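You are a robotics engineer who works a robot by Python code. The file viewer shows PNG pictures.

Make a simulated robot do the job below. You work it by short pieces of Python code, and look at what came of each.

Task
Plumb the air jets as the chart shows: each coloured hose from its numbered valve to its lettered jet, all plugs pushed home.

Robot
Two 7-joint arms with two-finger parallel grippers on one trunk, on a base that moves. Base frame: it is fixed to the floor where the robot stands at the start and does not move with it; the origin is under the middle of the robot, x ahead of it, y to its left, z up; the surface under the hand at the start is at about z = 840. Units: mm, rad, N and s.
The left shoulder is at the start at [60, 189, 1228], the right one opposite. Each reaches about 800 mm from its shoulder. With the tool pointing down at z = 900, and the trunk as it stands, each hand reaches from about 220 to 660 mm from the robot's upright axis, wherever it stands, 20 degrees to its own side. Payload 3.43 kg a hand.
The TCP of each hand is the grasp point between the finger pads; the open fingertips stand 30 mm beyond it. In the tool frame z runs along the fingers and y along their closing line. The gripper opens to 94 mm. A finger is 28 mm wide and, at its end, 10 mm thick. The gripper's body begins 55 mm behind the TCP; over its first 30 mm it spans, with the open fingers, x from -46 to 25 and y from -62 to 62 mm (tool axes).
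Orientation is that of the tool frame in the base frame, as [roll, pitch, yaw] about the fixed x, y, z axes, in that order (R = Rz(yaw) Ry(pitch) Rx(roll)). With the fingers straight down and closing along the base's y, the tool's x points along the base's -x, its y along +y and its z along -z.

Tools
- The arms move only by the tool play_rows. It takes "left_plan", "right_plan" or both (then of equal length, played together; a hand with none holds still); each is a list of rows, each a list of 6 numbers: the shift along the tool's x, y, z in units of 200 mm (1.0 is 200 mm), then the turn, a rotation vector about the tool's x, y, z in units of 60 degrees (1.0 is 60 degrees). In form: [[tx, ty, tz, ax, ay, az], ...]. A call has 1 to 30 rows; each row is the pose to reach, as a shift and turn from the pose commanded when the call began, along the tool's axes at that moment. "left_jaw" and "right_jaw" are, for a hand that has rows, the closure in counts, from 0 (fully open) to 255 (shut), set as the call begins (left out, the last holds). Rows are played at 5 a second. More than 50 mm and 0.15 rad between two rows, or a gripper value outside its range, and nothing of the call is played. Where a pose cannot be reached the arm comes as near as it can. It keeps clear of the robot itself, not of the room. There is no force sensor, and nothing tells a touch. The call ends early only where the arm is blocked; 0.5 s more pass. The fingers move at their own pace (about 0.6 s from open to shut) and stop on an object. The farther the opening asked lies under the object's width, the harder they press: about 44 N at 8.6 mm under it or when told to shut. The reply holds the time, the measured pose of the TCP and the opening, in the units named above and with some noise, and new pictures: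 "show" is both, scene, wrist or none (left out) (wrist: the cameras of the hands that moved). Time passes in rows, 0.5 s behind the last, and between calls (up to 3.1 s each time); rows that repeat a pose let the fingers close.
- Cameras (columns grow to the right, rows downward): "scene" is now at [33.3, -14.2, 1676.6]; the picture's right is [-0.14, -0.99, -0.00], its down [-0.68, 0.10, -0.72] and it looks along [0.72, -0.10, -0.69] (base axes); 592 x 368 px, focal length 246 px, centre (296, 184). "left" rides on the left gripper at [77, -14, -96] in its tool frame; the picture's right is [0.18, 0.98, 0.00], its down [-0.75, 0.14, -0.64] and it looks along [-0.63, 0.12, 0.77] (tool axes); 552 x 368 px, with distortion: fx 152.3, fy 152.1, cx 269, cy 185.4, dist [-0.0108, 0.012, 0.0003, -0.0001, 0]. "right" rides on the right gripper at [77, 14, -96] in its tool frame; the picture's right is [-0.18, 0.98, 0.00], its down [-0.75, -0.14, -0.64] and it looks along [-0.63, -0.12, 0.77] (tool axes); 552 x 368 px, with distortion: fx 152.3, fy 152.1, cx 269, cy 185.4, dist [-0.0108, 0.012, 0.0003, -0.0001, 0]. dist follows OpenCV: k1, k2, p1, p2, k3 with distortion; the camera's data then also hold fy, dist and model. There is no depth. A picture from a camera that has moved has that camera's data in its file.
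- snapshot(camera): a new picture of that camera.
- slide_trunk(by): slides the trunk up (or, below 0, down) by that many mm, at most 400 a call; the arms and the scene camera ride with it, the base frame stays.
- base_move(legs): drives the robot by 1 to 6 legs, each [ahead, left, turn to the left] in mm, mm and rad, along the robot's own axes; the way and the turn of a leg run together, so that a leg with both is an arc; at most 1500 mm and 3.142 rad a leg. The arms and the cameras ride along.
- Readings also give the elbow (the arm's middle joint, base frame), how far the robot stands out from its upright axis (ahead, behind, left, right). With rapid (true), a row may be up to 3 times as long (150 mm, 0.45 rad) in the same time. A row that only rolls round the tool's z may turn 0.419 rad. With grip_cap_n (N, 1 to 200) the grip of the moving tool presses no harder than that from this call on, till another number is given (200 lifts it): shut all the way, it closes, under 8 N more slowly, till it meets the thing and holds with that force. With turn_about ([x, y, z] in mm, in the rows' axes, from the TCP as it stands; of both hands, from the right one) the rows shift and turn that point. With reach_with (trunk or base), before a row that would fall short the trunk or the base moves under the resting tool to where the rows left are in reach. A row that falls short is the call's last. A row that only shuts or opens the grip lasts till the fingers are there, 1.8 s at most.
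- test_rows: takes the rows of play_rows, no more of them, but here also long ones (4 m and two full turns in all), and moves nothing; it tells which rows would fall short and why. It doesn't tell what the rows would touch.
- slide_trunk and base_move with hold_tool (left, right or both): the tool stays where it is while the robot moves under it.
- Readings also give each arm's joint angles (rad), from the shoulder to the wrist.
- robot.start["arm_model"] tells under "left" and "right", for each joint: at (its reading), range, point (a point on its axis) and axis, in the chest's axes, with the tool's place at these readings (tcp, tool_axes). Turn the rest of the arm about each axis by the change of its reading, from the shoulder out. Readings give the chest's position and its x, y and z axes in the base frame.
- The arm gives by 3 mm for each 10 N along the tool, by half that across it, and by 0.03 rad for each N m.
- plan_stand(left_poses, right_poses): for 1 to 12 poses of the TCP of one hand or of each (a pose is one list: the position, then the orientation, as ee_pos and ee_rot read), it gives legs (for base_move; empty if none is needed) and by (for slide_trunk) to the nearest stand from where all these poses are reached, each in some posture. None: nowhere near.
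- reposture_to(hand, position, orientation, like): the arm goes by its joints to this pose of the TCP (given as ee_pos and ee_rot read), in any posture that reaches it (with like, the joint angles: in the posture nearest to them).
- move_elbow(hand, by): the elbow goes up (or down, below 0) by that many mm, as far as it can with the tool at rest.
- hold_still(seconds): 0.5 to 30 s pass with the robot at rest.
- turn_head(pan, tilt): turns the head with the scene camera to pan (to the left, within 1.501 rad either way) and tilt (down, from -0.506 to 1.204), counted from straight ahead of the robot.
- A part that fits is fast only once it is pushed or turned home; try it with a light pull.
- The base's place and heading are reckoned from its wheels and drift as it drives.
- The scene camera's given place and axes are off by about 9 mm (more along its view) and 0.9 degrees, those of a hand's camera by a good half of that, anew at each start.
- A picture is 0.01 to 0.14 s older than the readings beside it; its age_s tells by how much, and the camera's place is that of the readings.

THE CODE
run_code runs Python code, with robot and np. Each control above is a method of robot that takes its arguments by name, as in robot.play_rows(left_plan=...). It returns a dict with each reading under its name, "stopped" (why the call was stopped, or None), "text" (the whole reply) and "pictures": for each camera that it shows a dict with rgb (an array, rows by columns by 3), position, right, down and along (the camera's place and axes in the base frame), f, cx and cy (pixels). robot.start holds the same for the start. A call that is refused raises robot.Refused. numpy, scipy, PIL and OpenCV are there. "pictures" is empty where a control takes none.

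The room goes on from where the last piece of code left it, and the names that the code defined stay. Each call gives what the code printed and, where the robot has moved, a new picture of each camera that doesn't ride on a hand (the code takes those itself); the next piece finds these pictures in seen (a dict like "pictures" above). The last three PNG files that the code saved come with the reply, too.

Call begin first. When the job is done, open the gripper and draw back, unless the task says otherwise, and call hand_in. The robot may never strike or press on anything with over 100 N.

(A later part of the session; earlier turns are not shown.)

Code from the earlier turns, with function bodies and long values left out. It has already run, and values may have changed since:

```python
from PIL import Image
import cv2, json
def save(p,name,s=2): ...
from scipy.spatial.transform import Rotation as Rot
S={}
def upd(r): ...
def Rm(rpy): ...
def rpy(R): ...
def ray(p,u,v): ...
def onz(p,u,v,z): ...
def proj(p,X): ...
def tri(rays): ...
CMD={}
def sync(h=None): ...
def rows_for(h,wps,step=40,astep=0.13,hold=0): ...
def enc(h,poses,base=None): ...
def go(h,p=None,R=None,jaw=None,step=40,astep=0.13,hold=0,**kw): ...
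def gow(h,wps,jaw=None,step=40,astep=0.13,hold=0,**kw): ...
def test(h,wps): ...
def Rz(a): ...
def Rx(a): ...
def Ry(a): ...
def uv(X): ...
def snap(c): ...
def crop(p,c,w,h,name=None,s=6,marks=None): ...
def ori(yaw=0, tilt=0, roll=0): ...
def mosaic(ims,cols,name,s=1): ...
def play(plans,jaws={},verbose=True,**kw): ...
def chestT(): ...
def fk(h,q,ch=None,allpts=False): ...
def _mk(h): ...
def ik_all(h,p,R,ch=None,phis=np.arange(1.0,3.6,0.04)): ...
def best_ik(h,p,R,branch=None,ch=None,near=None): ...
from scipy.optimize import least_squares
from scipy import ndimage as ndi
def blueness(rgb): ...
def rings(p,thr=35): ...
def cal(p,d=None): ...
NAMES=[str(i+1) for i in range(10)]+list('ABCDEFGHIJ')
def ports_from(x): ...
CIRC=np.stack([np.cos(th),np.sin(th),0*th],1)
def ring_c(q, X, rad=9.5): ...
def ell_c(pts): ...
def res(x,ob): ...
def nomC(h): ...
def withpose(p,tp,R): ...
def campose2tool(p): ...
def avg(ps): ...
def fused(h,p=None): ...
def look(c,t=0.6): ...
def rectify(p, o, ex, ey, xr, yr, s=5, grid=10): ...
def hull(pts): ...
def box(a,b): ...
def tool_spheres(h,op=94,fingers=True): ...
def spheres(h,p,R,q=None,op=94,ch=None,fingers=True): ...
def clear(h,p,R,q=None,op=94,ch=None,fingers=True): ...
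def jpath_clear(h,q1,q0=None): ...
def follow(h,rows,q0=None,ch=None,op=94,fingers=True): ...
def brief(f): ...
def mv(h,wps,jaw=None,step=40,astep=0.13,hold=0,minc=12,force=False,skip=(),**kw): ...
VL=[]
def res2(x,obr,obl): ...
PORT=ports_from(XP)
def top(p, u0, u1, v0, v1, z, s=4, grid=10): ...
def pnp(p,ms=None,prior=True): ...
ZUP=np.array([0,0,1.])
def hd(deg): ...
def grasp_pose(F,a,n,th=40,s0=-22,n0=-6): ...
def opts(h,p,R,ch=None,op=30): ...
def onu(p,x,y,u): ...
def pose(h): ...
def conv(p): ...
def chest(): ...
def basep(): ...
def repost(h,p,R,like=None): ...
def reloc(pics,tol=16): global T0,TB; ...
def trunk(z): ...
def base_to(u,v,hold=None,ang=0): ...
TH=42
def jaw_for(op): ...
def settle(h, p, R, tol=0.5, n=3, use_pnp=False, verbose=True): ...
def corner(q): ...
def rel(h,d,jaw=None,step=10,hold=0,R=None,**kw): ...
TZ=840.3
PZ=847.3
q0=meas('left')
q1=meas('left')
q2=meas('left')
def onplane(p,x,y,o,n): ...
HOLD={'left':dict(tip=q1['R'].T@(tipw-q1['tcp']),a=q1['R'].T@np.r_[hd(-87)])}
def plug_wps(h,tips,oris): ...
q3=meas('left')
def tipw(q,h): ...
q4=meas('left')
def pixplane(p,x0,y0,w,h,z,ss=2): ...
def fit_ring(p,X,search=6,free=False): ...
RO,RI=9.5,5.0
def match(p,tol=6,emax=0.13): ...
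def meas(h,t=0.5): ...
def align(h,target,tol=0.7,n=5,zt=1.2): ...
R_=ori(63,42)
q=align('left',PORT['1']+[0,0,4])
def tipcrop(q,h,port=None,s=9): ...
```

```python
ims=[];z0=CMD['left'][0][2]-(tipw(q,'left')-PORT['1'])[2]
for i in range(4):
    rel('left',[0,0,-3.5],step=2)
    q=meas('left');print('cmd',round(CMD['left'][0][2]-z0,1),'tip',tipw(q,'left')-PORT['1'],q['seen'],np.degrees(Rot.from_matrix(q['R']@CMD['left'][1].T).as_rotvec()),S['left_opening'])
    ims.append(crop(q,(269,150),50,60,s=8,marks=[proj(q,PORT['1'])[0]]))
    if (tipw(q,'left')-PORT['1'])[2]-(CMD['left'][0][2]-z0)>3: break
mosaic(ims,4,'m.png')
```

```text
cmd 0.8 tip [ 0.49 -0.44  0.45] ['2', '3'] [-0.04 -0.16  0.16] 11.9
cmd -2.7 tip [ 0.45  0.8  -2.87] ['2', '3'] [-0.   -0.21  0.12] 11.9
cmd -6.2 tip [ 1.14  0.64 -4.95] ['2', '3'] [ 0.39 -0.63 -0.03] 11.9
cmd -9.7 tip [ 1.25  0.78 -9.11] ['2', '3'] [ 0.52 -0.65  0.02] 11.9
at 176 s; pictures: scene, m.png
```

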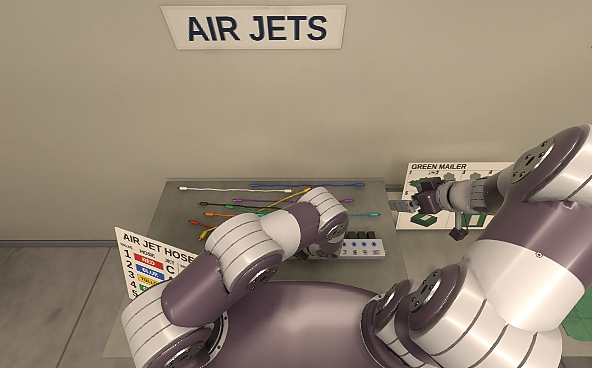

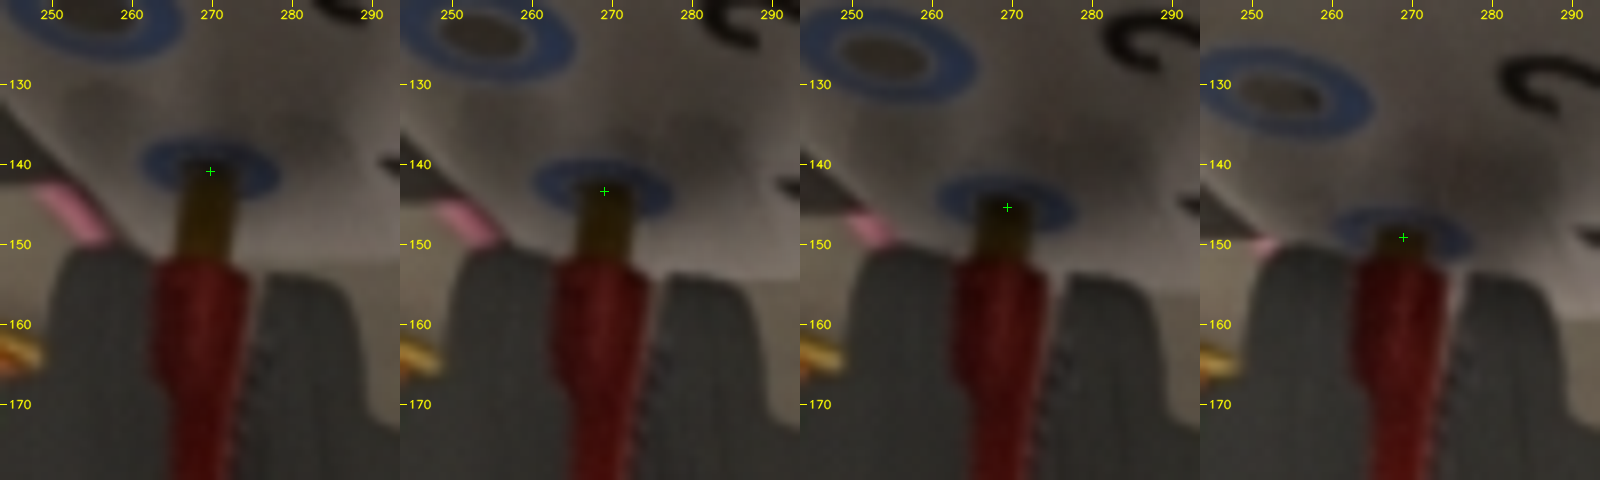

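```python
ims=[]
rel('left',[0.7,0.8,0])
for i in range(5):
    rel('left',[0,0,-2.5],step=2)
    q=meas('left');print('cmd',round(CMD['left'][0][2]-z0,1),'tip',tipw(q,'left')-PORT['1'],q['seen'],np.degrees(Rot.from_matrix(q['R']@CMD['left'][1].T).as_rotvec()),S['left_opening'])
    ims.append(crop(q,(269,160),46,60,s=8,marks=[proj(q,PORT['1'])[0]]))
    if (tipw(q,'left')-PORT['1'])[2]-(CMD['left'][0][2]-z0)>6: break
mosaic(ims,5,'m.png')
```

```text
cmd -12.2 tip [  1.34   0.89 -10.04] ['2', '3'] [ 0.35 -0.77 -0.04] 11.9
cmd -14.7 tip [  1.25   0.78 -12.39] ['2', '3'] [ 0.28 -0.6   0.05] 11.9
cmd -17.2 tip [  1.35   0.85 -14.53] ['2', '3'] [ 0.48 -0.7   0.  ] 11.9
cmd -19.7 tip [  1.35   0.79 -14.63] ['2', '3'] [ 0.92 -0.71  0.01] 11.9
cmd -22.2 tip [  1.43   0.87 -14.67] ['2', '3'] [ 1.19 -1.09  0.06] 11.9
at 182 s; pictures: scene, m.png
```

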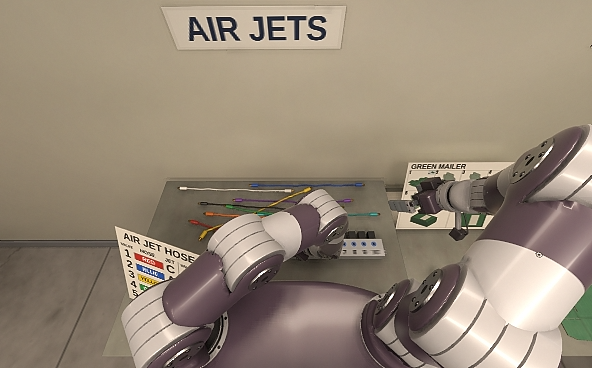

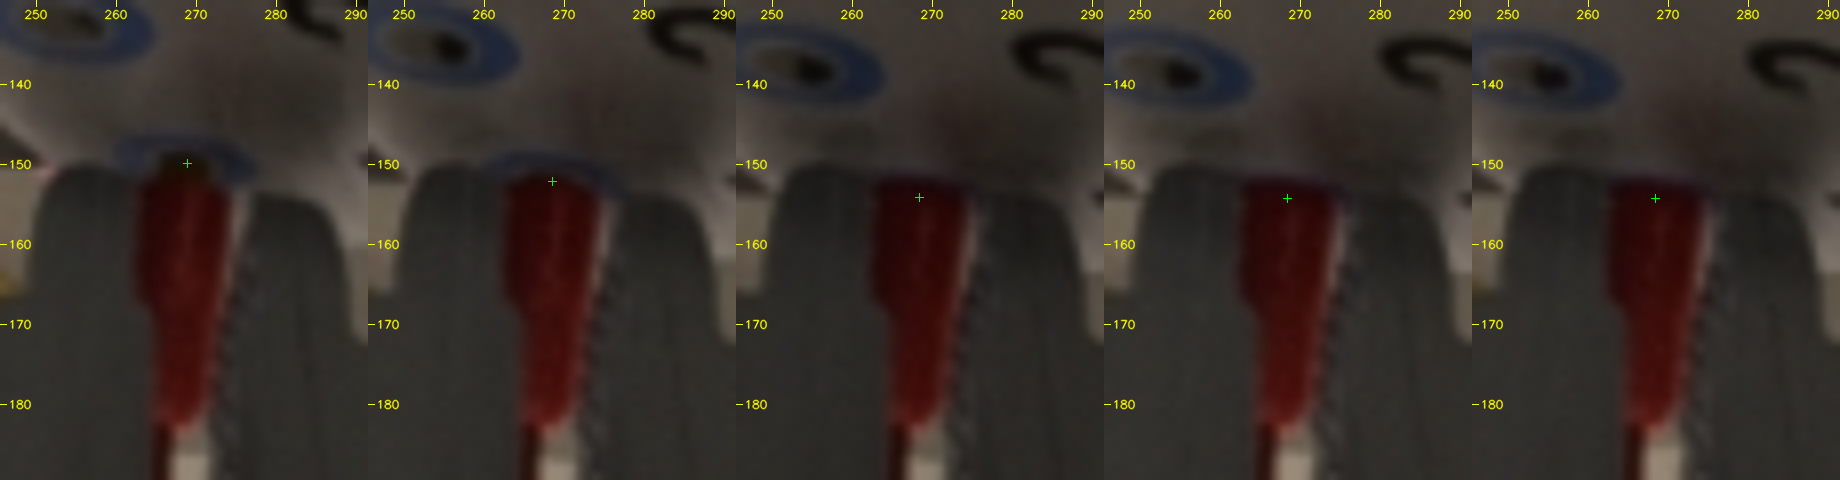

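```python
for c in(-14.5,-12,-10.5,-15):
    rel('left',[0,0,c-(CMD['left'][0][2]-z0)],step=3)
    q=meas('left');print('cmd',round(CMD['left'][0][2]-z0,1),'tip',tipw(q,'left')-PORT['1'],q['seen'],np.degrees(Rot.from_matrix(q['R']@CMD['left'][1].T).as_rotvec()),S['left_opening'])
```

```text
cmd -14.5 tip [  1.36   0.71 -14.74] ['2', '3'] [ 0.15 -0.48 -0.06] 11.9
cmd -12.0 tip [  1.25   0.55 -14.59] ['2', '3'] [-0.27 -0.14 -0.  ] 11.9
cmd -10.5 tip [  1.3    0.71 -13.8 ] ['2', '3'] [-0.26 -0.17  0.03] 11.9
cmd -15.0 tip [  1.29   0.78 -13.74] ['2', '3'] [ 0.1  -0.5   0.03] 11.9
at 187 s; pictures: scene
```

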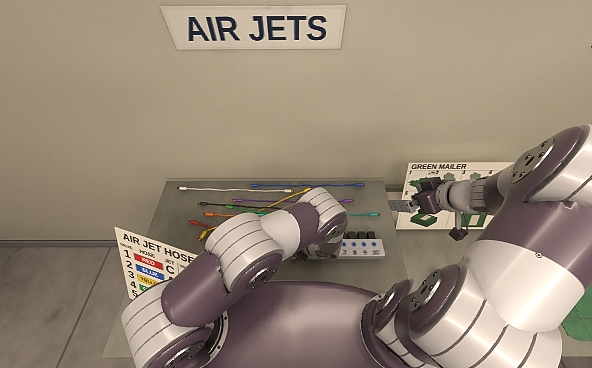

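```python
for c in(-22,-16):
    rel('left',[0,0,c-(CMD['left'][0][2]-z0)],step=3)
    q=meas('left');print('cmd',round(CMD['left'][0][2]-z0,1),'tip',tipw(q,'left')-PORT['1'],q['seen'],np.degrees(Rot.from_matrix(q['R']@CMD['left'][1].T).as_rotvec()),S['left_opening'])
rel('left',[0,0,0],jaw=jaw_for(40),hold=3);qa=meas('left');print(tipw(qa,'left')-PORT['1'])
rel('left',hd(-117)*45+[0,0,6],step=12);qb=meas('left')
mosaic([crop(q,(269,165),80,100,s=7,marks=[proj(q,PORT['1'])[0]]) for q in(qa,qb)],2,'m.png');save(qb,'left.png',2)
```

```text
cmd -22.0 tip [  1.32   0.82 -14.63] ['2', '3'] [ 1.2  -1.05  0.  ] 11.9
cmd -16.0 tip [  1.43   0.86 -14.78] ['2', '3'] [ 0.42 -0.56  0.  ] 11.9
[ -0.44   0.3  -16.17]
at 193 s; pictures: scene, m.png, left.png
```

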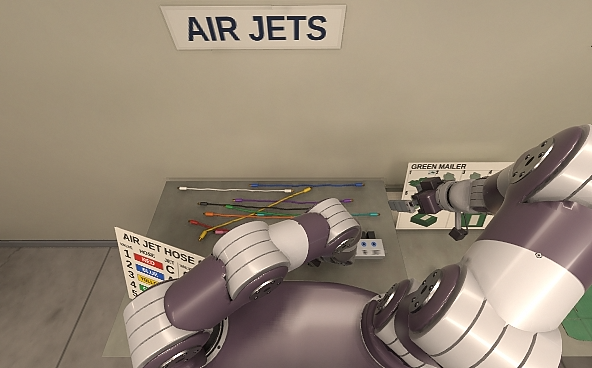

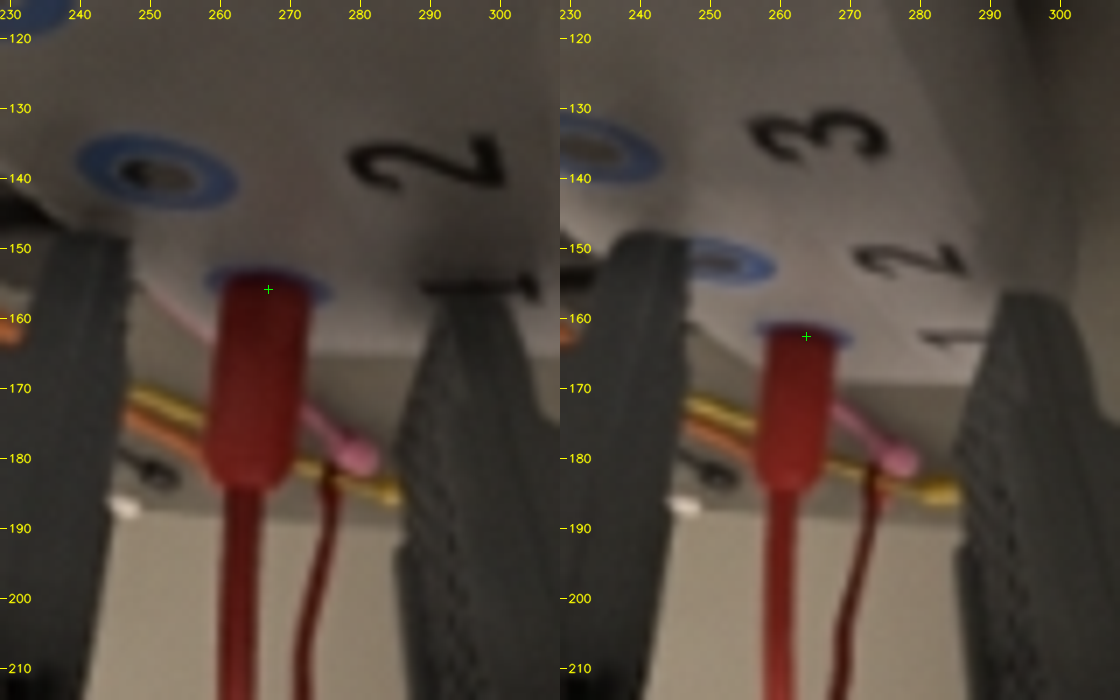

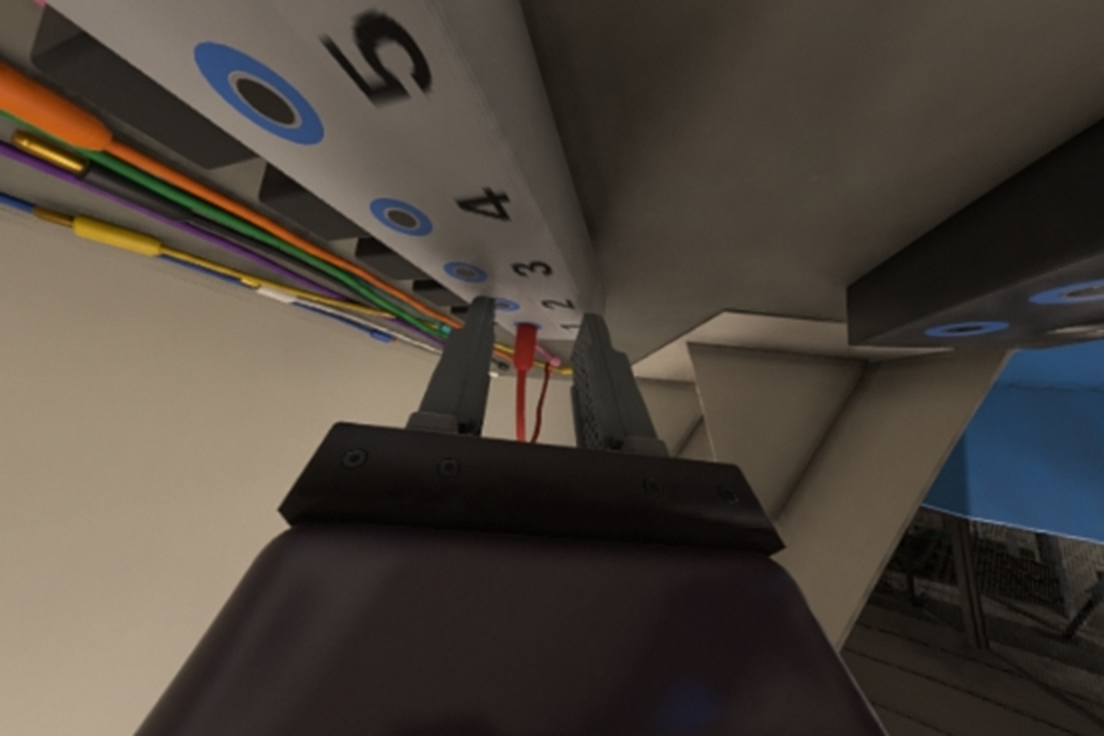

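```python
mv('left',[(CMD['left'][0]+[0,-10,60],ori(65,35)),([560,0,1080],ori(65,-5))])
qa=meas('left');save(qa,'left.png',2)
mv('left',[([620,100,1130],ori(65,-10)),([680,330,1130],ori(30,-5))])
qb=meas('left');save(qb,'left2.png',2)
ps=look('scene',0);crop(ps,(280,220),260,130,'z.png',6)
```

```text
left pos [ 557.5    -0.04 1079.7 ] err [-2.5  -0.04 -0.3 ] rerr [ 0.36 -0.07 -0.07] open 40.2 q [-0.571, 0.562, 0.368, 1.859, 0.246, 0.353, 1.473] t 195.9
left pos [ 677.32  328.95 1129.8 ] err [-2.68 -1.05 -0.2 ] rerr [ 0.07 -0.05  0.04] open 40.2 q [0.286, 0.665, 0.253, 1.524, 0.03, 0.782, 0.216] t 199.8
at 200 s; pictures: scene, left.png, left2.png, z.png
```

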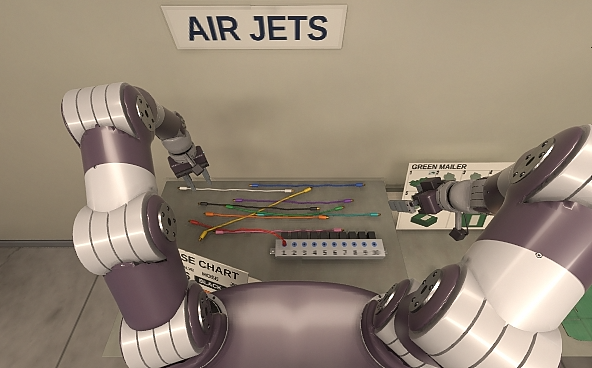

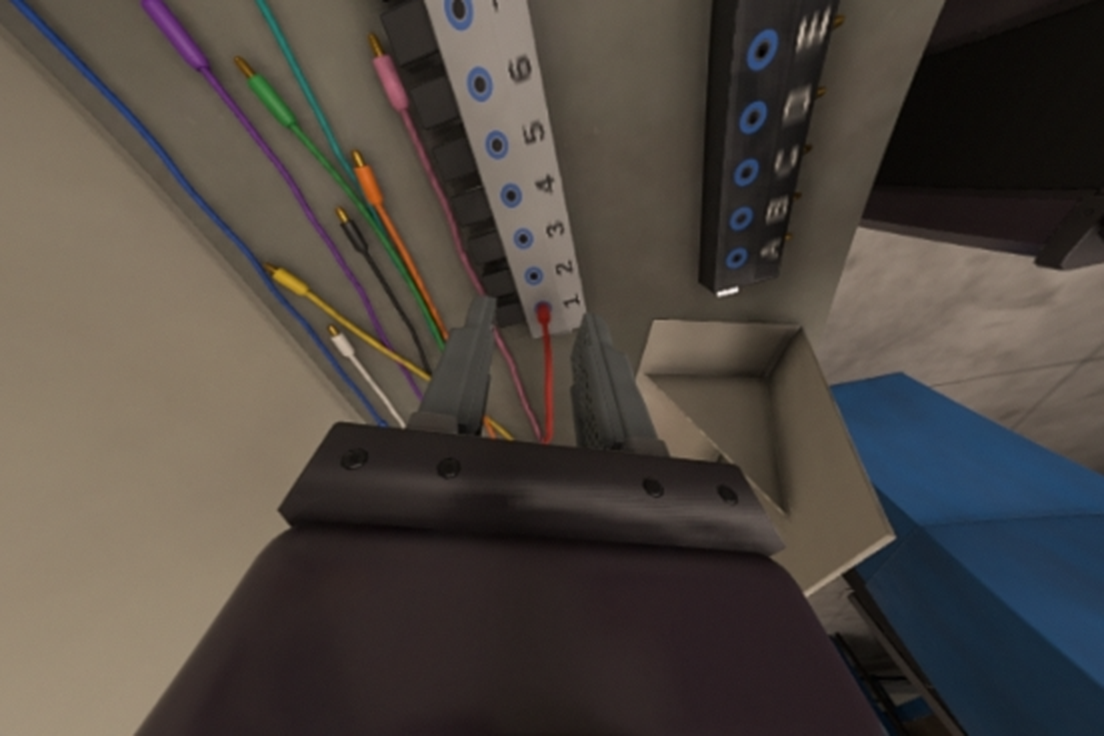

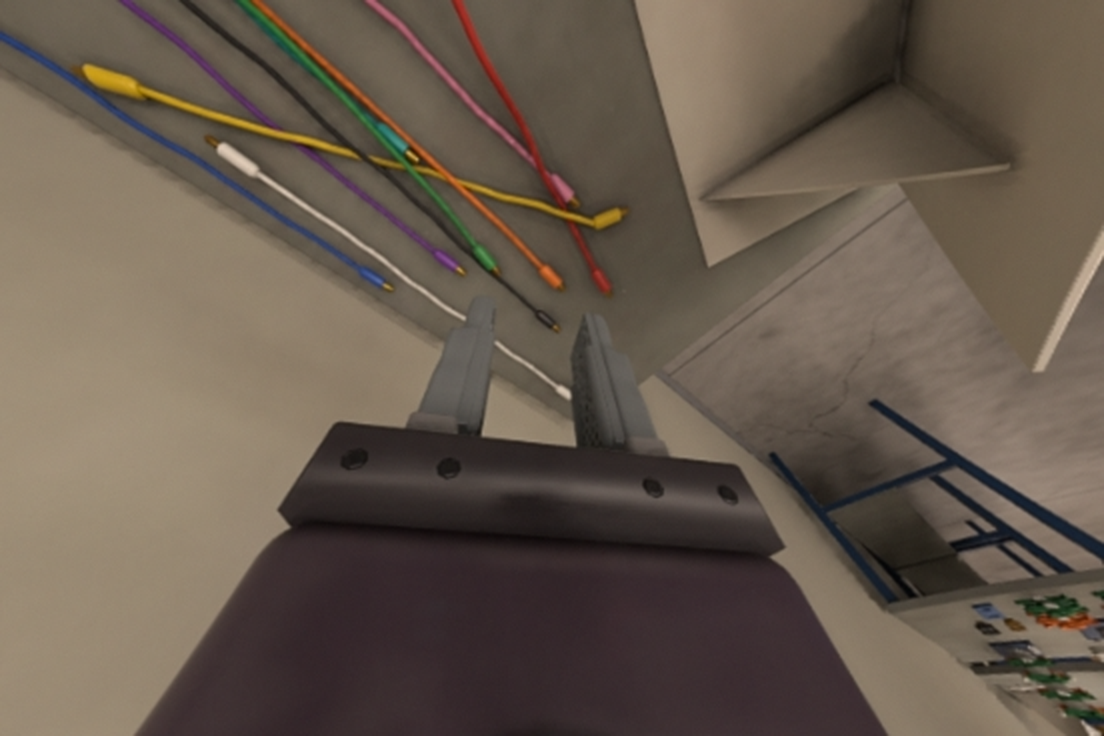

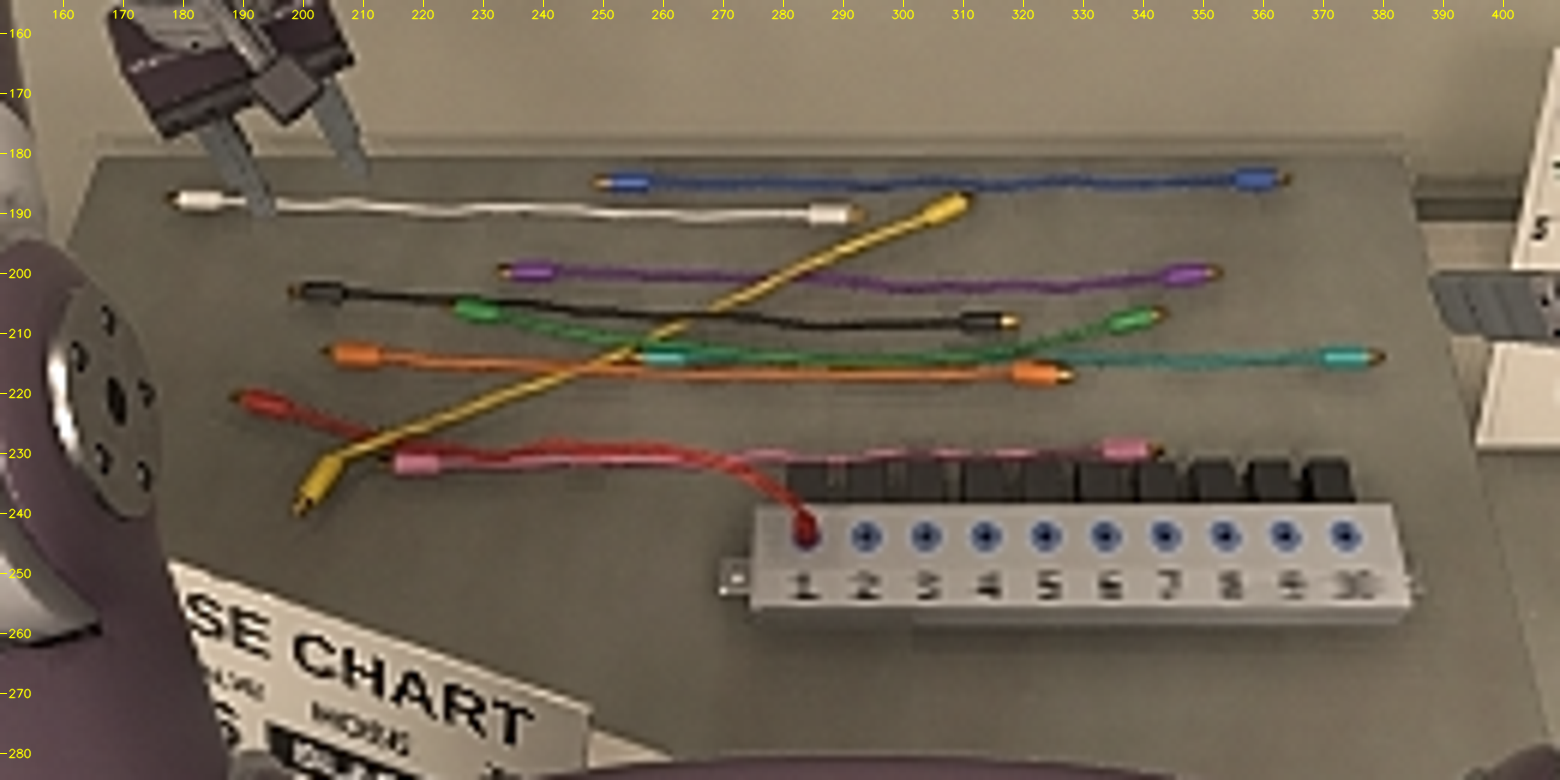

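```python
Image.fromarray(top(qb,540,780,230,490,PZ,4,20)).save('z.png')
gp,gR=grasp_pose([680,430,PZ],hd(72),ZUP,TH)
print(opts('left',gp,gR))
for ub in(-40,-100):
    ch=(np.array([ub,20,1330]),chestT()[1])
    for n in 'ACJ': print(ub,n,opts('left',*grasp_pose(PORT[n],-ZUP,hd(180),TH),ch))
```

```text
['+1 mg 0.22 [ 0.11  1.17  1.3   0.26 -1.58  0.74 -0.58] chart 33', '-1 mg 0.33 [ 0.11  1.16  1.23  0.36  1.52 -0.75  2.62] table 38']
-40 A ['+1 mg 0.03 [-0.68  0.9   1.06  1.4  -2.58  0.91 -2.97] chart 44', '-1 mg 0.88 [-0.68  1.12  0.67  1.69  0.52 -1.02  0.25] chart 44']
-40 C ['+1 mg 0.10 [-0.88  0.7   1.56  0.7  -2.07  0.63  2.9 ] jblock 62', '-1 mg 0.97 [-0.88  1.09  0.69  1.5   0.78 -0.83  0.15] jblock 62']
-40 J ['+1 mg 0.18 [-1.2   1.74  0.02  0.64 -1.09  0.78  2.03] jblock 60', '-1 mg 0.48 [-1.2   1.74  0.02  0.64  2.05 -0.78 -1.11] jblock 60']
-100 A ['+1 mg 0.03 [-0.55  0.68  1.59  0.69 -2.46  0.59  2.97] chart 44', '-1 mg 0.97 [-0.55  1.14  0.58  1.59  0.46 -0.89  0.12] chart 44']
-100 C ['+1 mg 0.19 [-0.74  0.8   1.46  0.57 -2.08  0.54  2.74] jblock 62', '-1 mg 1.01 [-0.74  1.16  0.56  1.44  0.73 -0.75  0.02] jblock 62']
-100 J []
at 200 s; pictures: z.png
```

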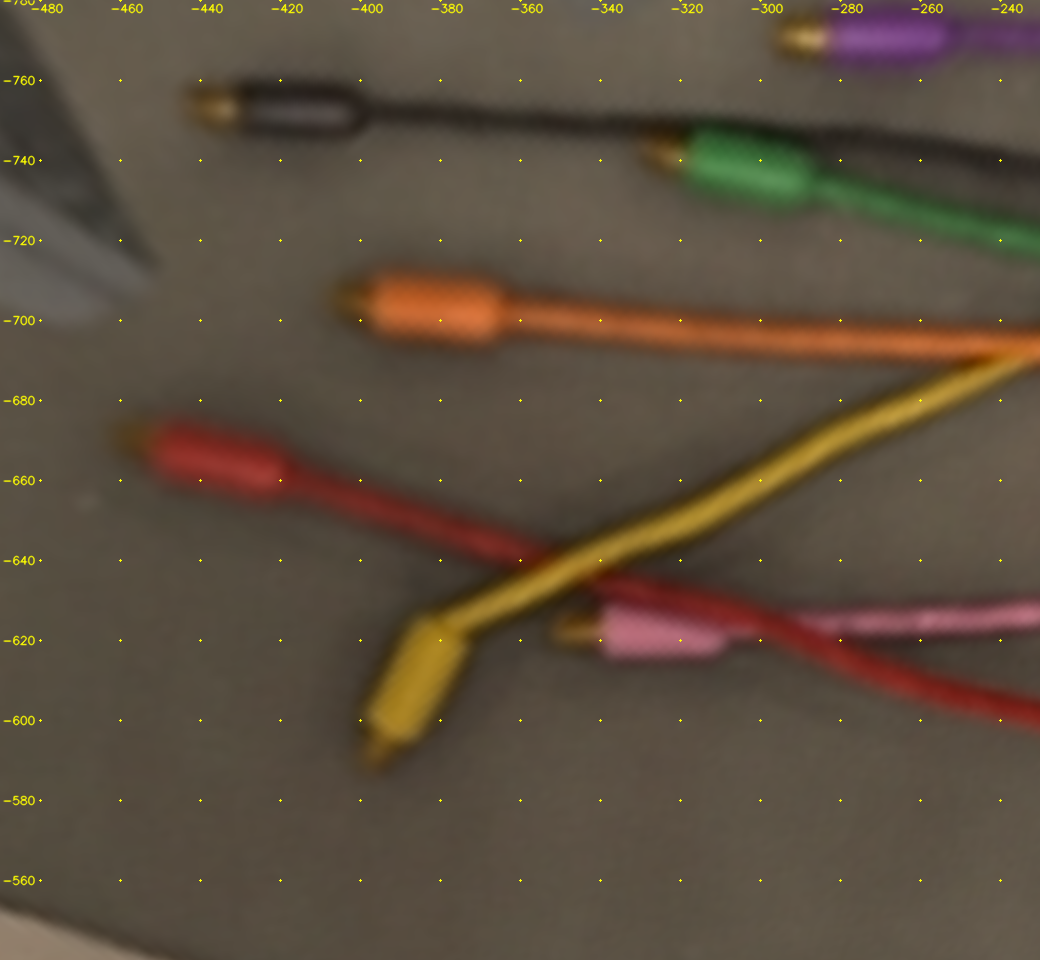

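```python
TIPL=14.
def unit(x): return x/np.linalg.norm(x)
def plug_edges(p,F,a,held=False):
    los=unit(F-p['position']);w=unit(np.cross(a,los));f=unit(np.cross(los,w));f=f*np.sign(f@a);up=np.cross(w,a);up=up*np.sign(up@f) if abs(up@f)>1e-6 else up
    P=[];N=[]
    for sg in(-1,1):
        if not held:
            for s_ in np.arange(-25,-2,2.): P.append(F+a*s_+w*7*sg);N.append(w)
        for s_ in np.arange(3.5,10.1,1.): P.append(F+a*s_+w*3.6*sg);N.append(w)
    for t in np.radians(np.arange(-70,71,14)):
        n=f*np.cos(t)+w*np.sin(t);P.append(F+a*(TIPL-3.6)+n*3.6);N.append(n)
    for l in(-6,-5.3,-4.6,4.6,5.3,6):
        P.append(F+w*l+up*np.sqrt(49-l*l));N.append(f)
    P=np.array(P);N=np.array(N);A=proj(p,P);D=proj(p,P+N*.1)-A
    return A,D/np.linalg.norm(D,axis=1)[:,None]
def edge_score(G,A,D):
    c=[A[:,1],A[:,0]]
    g=np.stack([ndi.map_coordinates(G[0][...,k],c,order=1)*D[:,0]+ndi.map_coordinates(G[1][...,k],c,order=1)*D[:,1] for k in range(G[0].shape[2])],1)
    return np.mean(np.linalg.norm(g,axis=1)**.7)
def grads(p,sg=0.6):
    I=np.sqrt(p['rgb'].astype(float));L=I.mean(2,keepdims=True);I=np.concatenate([L*0.8,(I-L)*2],2)
    return [ndi.gaussian_filter(I,(sg,sg,0),order=o) for o in((0,1,0),(1,0,0))]
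from scipy.optimize import minimize
def fit_plug(p,F,psi,rng=6,arng=12,held=False,z=None):
    G=grads(p);z=PZ if z is None else z
    f=lambda x:-edge_score(G,*plug_edges(p,np.array([x[0],x[1],z]),hd(x[2]),held))
    c=[]
    for ps_ in psi+np.arange(-arng,arng+.1,4):
        A0,D0=plug_edges(p,np.array([F[0],F[1],z]),hd(ps_),held);b0=proj(p,np.array([F[0],F[1],z]))[0]
        for du in np.arange(-rng,rng+.1,1.5):
            for dv in np.arange(-rng,rng+.1,1.5):
                sh=proj(p,np.array([F[0]+du,F[1]+dv,z]))[0]-b0
                c.append((-edge_score(G,A0+sh,D0),F[0]+du,F[1]+dv,ps_))
    c.sort();best=None
    for k in c[:4]:
        x0=np.array(k[1:]);s=minimize(f,x0,method='Nelder-Mead',options=dict(initial_simplex=np.vstack([x0,x0+np.diag([1,1,2.])]),xatol=.03,fatol=1e-4))
        if best is None or s.fun<best.fun: best=s
    return np.array([best.x[0],best.x[1],z]),best.x[2],-best.fun
def plugview(p,F,psi,half=60,s=6,held=False):
    u0,v0=np.round(F[:2]-hd(psi)[:2]*10)
    a=top(p,u0-half,u0+half,v0-half,v0+half,F[2],s)
    A,D=plug_edges(p,F,hd(psi),held)
    for x,y in A:
        X=onz(p,x,y,F[2]);cv2.circle(a,(int((v0+half-X[1])*s),int((u0+half-X[0])*s)),1,(0,255,0),-1)
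    return a
F,psi,sc=fit_plug(q0,[664,5],-87);print(F,psi,sc);i0=plugview(q0,F,psi)
F,psi,sc=fit_plug(qb,[669,452],77);print(F,psi,sc)
gp,gR=grasp_pose(F,hd(psi),ZUP,TH)
ok=mv('left',[([670,380,1060],ori(-30,0)),([660,390,1000],ori(-103,-30)),(gp+[0,0,35],gR)],jaw=jaw_for(32))
```

```text
[663.46   5.22 847.3 ] -84.8976393481974 1.6769189932665398
[667.81 446.08 847.3 ] 75.07716066349073 1.3742897933528855
left pos [657.44 412.31 904.8 ] err [-1.38 -0.02 -1.98] rerr [-0.15  0.06  0.22] open 32.1 q [0.152, 1.11, 0.859, 0.988, -1.815, 0.775, -0.239] t 205.4
at 205 s; pictures: scene
```

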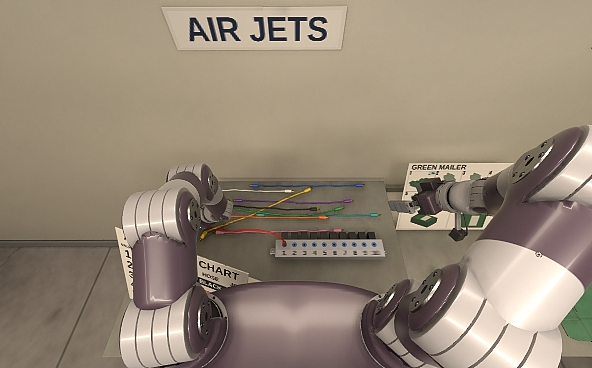

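```python
q=meas('left');F,psi,sc=fit_plug(q,F,psi);print(F,psi,sc,q['n'],corner(q))
mosaic([i0,plugview(q,F,psi)],2,'m.png');save(q,'left.png',2)
```

```text
[668.07 447.75 847.3 ] 75.35949923139061 1.438658164054353 0 [659.8  424.7  874.67]
at 206 s; pictures: scene, m.png, left.png
```

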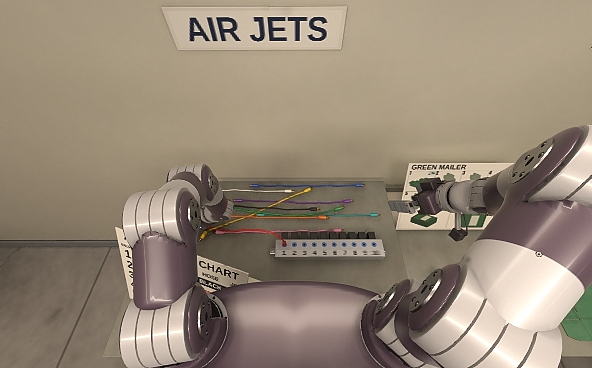

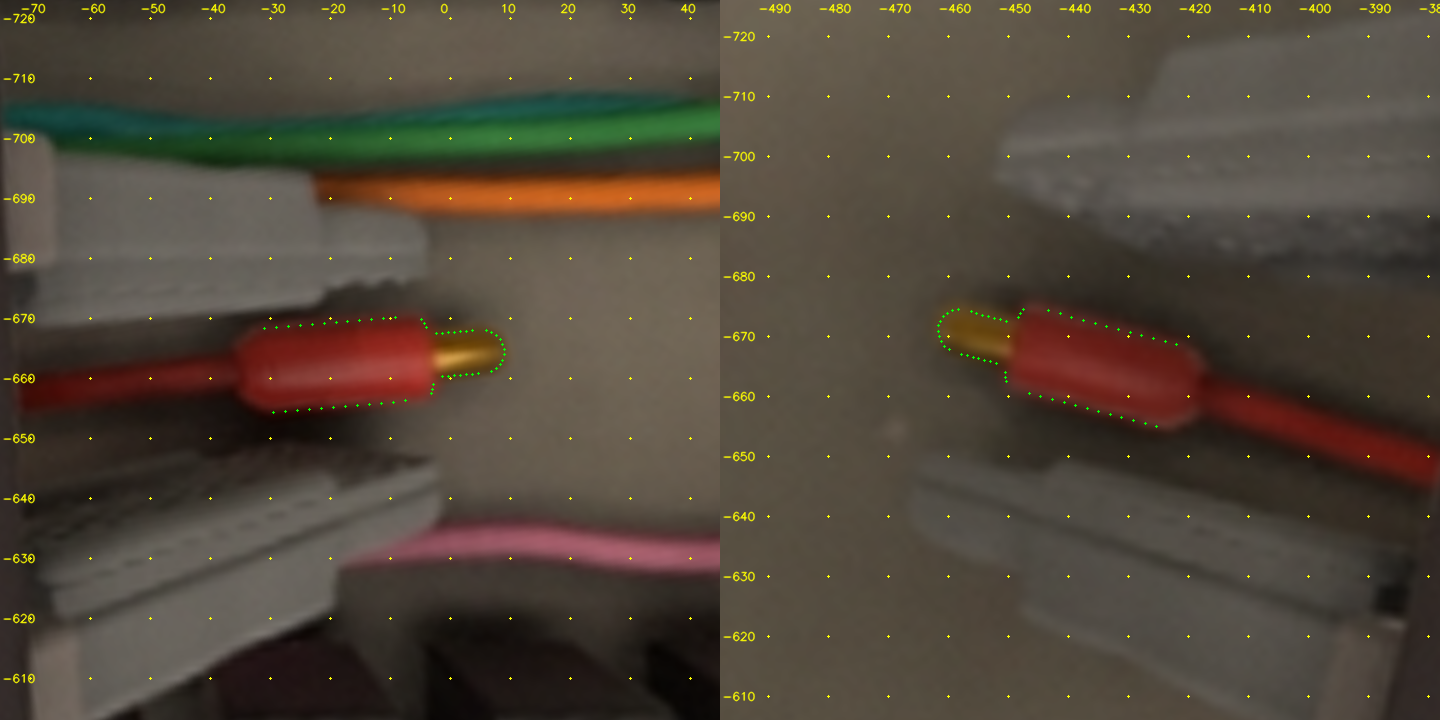

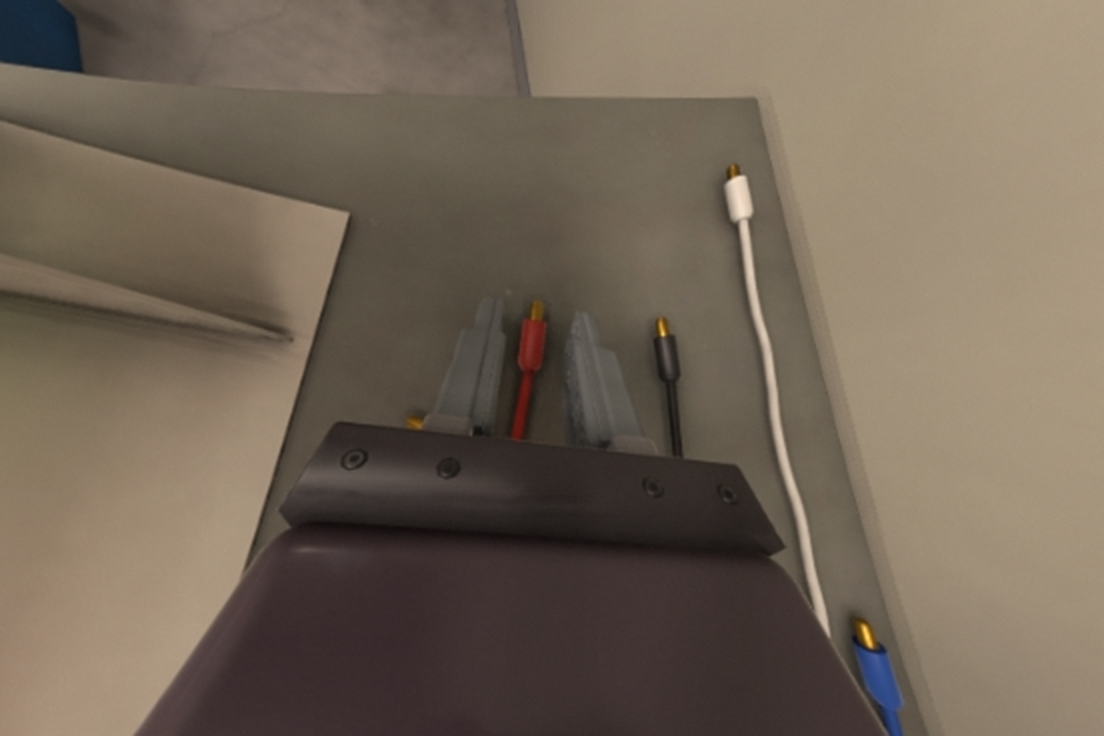

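```python
def descend(h,F,psi,s0=-22,verbose=True):
    a=hd(psi);gp,gR=grasp_pose(F,a,ZUP,TH,s0,-7)
    q=meas(h,0);dR=gR@q['R'].T
    Rn=dR@CMD[h][1]
    play({h:rows_for(h,[(CMD[h][0]+(gp+[0,0,max(5,min(22,q['tcp'][2]-gp[2]))]-q['tcp']),Rn),(CMD[h][0]+(gp+[0,0,4]-q['tcp']),Rn,8)],15,0.08)},verbose=False)
    q=meas(h);F2,psi2,sc=fit_plug(q,F,psi,3,4)
    if verbose: print(' near',corner(q),F2,psi2,sc)
    return q,F2,psi2
def grip(h,q,F,psi,s0=-22):
    a=hd(psi);tg=F+a*s0;tg[2]=TZ-1.0
    rel(h,tg-corner(q),step=3)
    qa=meas(h);Fa,psia,sc=fit_plug(qa,F,psi,3,4)
    print(' down',corner(qa),Fa,psia,'s0',round((corner(qa)-Fa)@a,1))
    if corner(qa)[2]>TZ+0.7: rel(h,[0,0,TZ-0.5-corner(qa)[2]])
    rel(h,[0,0,0],jaw=255,hold=5)
    return qa,note_hold(h,Fa)
def note_hold(h,Fa):
    qb=meas(h);ax=qb['R']@np.array([np.sin(np.radians(TH)),0,np.cos(np.radians(TH))]);psi=np.degrees(np.arctan2(ax[1],ax[0]))
    z=corner(qb)[2]+7.0+0.7
    Fb,psib,sc=fit_plug(qb,Fa,psi,3,0,held=True,z=z)
    tip=Fb+hd(psib)*TIPL
    HOLD[h]=dict(tip=qb['R'].T@(tip-qb['tcp']),a=qb['R'].T@hd(psi),pic=qb,px=proj(qb,tip)[0])
    print(' held',corner(qb),'open',S[h+'_opening'],'tip',HOLD[h]['tip'],'px',HOLD[h]['px'],'dpsi',round(psib-psi,1),'s0',round((corner(qb)-tip)@hd(psi)+TIPL,1),round(sc,2))
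    return qb
q,F,psi=descend('left',F,psi)
qa,qb=grip('left',q,F,psi)
rel('left',hd(psi)*-8+[0,0,30],step=10);qc=meas('left')
mosaic([crop(x,(268,170),60,80,s=8,marks=[HOLD['left']['px']]) for x in(qa,qb,qc)],3,'m.png')
```

```text
near [663.37 427.59 844.9 ] [668.73 448.49 847.3 ] 75.7721489440294 1.3898546614307754
 down [662.72 428.13 841.31] [667.99 449.38 847.3 ] 75.81413599536819 s0 -21.9
 held [664.09 427.39 840.9 ] open 12.0 tip [15.31 -0.68 51.15] px [269.39 140.87] dpsi -0.7 s0 -21.3 1.41
at 213 s; pictures: scene, m.png
```

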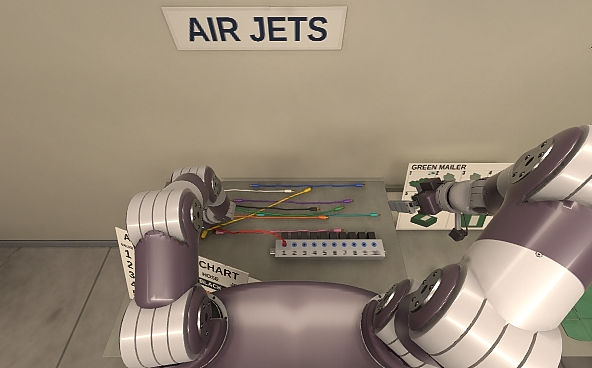

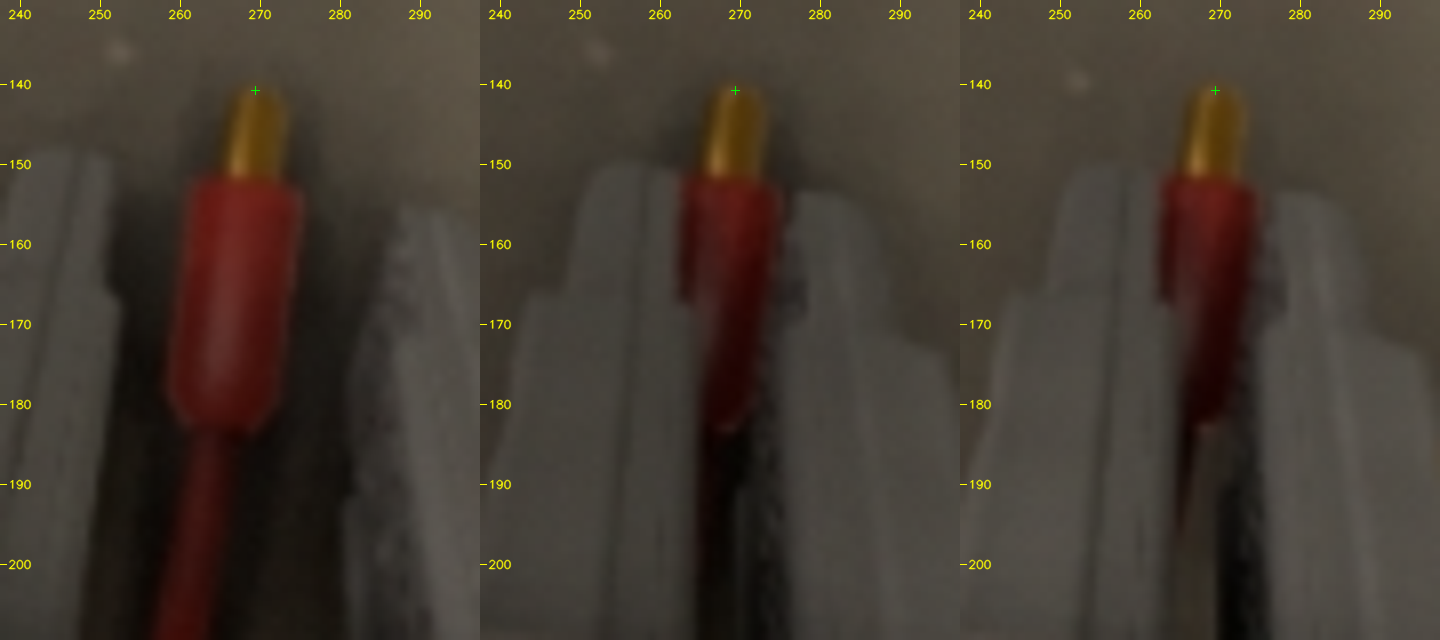

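```python
print(onz(cal(VL[1]),1066-552,208,PZ))
wps=plug_wps('left',[[650,420,930],[615,360,1010]],[ori(-104,-40),ori(-100,-12)])
mv('left',wps,step=20,astep=0.1)
q=meas('left');ps=look('scene',0);pr=look('right',0)
crop(ps,(260,220),200,130,'z.png',6);save(q,'left.png',2);crop(pr,(380,100),220,160,'right.png',5)
```

```text
[672.55 515.43 847.3 ]
left pos [ 609.94  336.92 1055.4 ] err [-1.28  2.27 -1.45] rerr [-0.06 -0.19  0.1 ] open 11.9 q [0.244, 0.67, 0.305, 1.923, -0.904, 0.243, -1.107] t 215.6
at 216 s; pictures: scene, z.png, left.png, right.png
```

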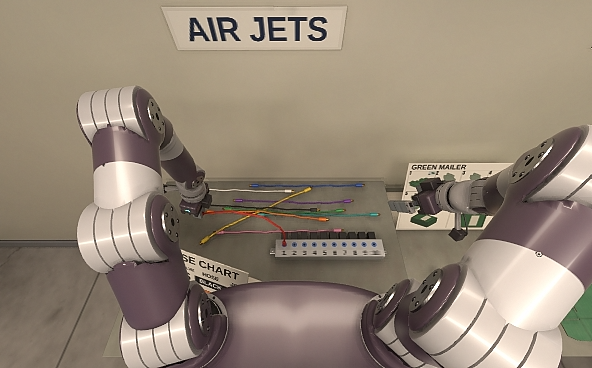

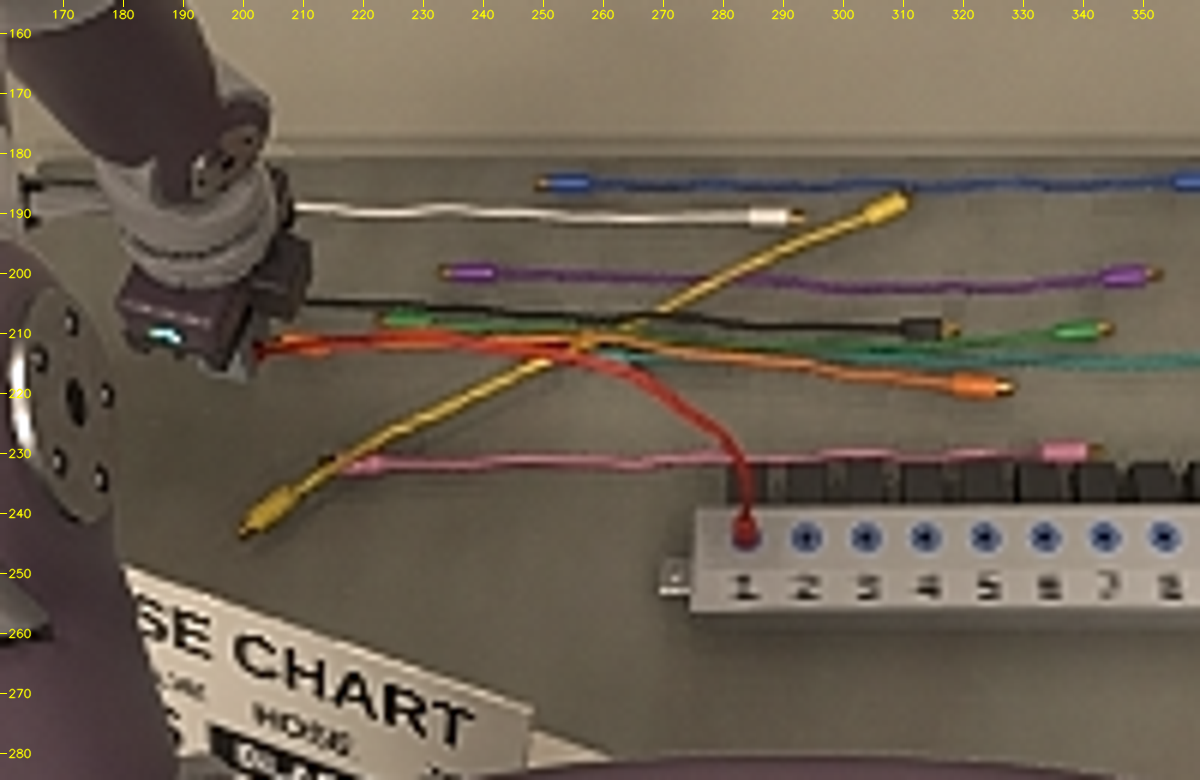

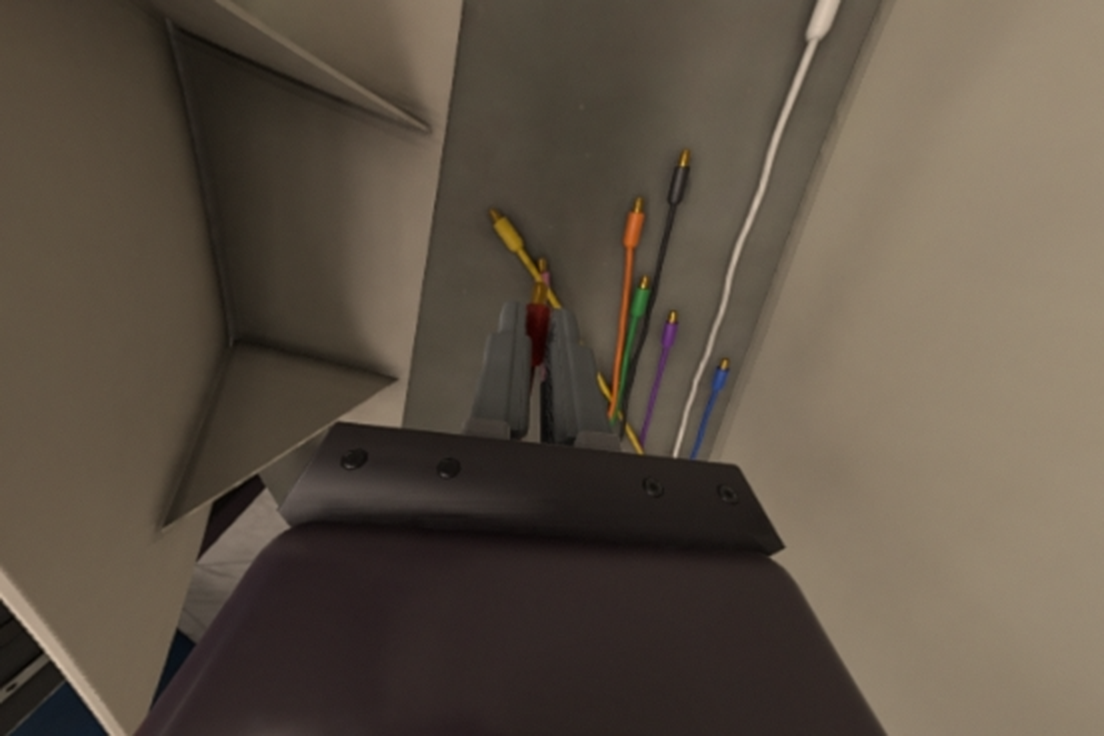

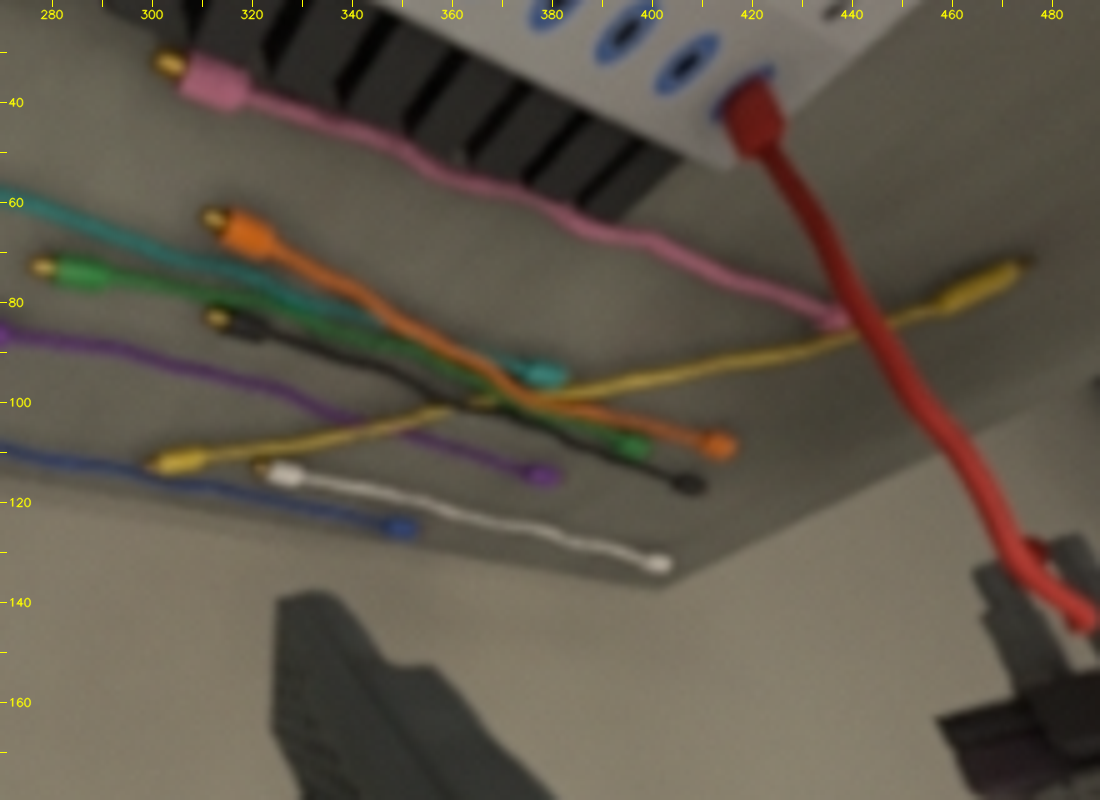

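```python
wps=[([590,180,1075],ori(-85,-10)),([540,30,1085],ori(-50,-10)),([510,-10,1085],ori(-25,-10))]
f=follow('left',rows_for('left',wps),op=12);print(brief(f))
for ub in(205,140,70,0,-70):
    ch=(np.array([ub,20,1330]),chestT()[1])
    print(ub,opts('left',*wps[-1],ch),opts('left',[500,-10,1050],ori(-25,42),ch))
```

```text
{'ok': True, 'q': array([-0.71,  0.54,  0.44,  1.77,  0.09,  0.56,  0.19]), 'cl': {'chart': 66, 'sign': 306, 'wall': 227, 'table': 190, 'vblock': 157, 'jblock': 172}, 'mg': np.float64(0.39), 'q6': np.float64(0.27)}
205 ['+1 mg 0.45 [-0.7   0.66  0.23  1.92  0.09  0.51  0.18] chart 102'] ['-1 mg 0.58 [-0.96  0.38  0.99  1.98  0.43 -0.93  0.14] chart 50']
140 ['+1 mg 0.29 [-0.6   0.71  0.28  1.64  0.04  0.67  0.13] chart 102'] ['-1 mg 0.67 [-0.74  0.46  0.89  1.9   0.28 -0.83  0.04] chart 50']
70 ['+1 mg 0.13 [-0.52  0.97  0.01  1.5   0.02  0.83  0.07] chart 102'] ['-1 mg 0.82 [-0.58  0.54  0.79  1.75  0.15 -0.67 -0.01] chart 50']
0 [] ['-1 mg 0.97 [-0.47  0.69  0.63  1.6   0.05 -0.51 -0.02] chart 50']
-70 [] ['+1 mg 0.29 [-0.4   0.52  1.37  0.56  2.45  0.04 -2.48] chart 50', '-1 mg 1.03 [-0.4   0.81  0.57  1.34 -0.09 -0.31  0.05] chart 50']
at 216 s; pictures: none, as the robot has not moved
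```

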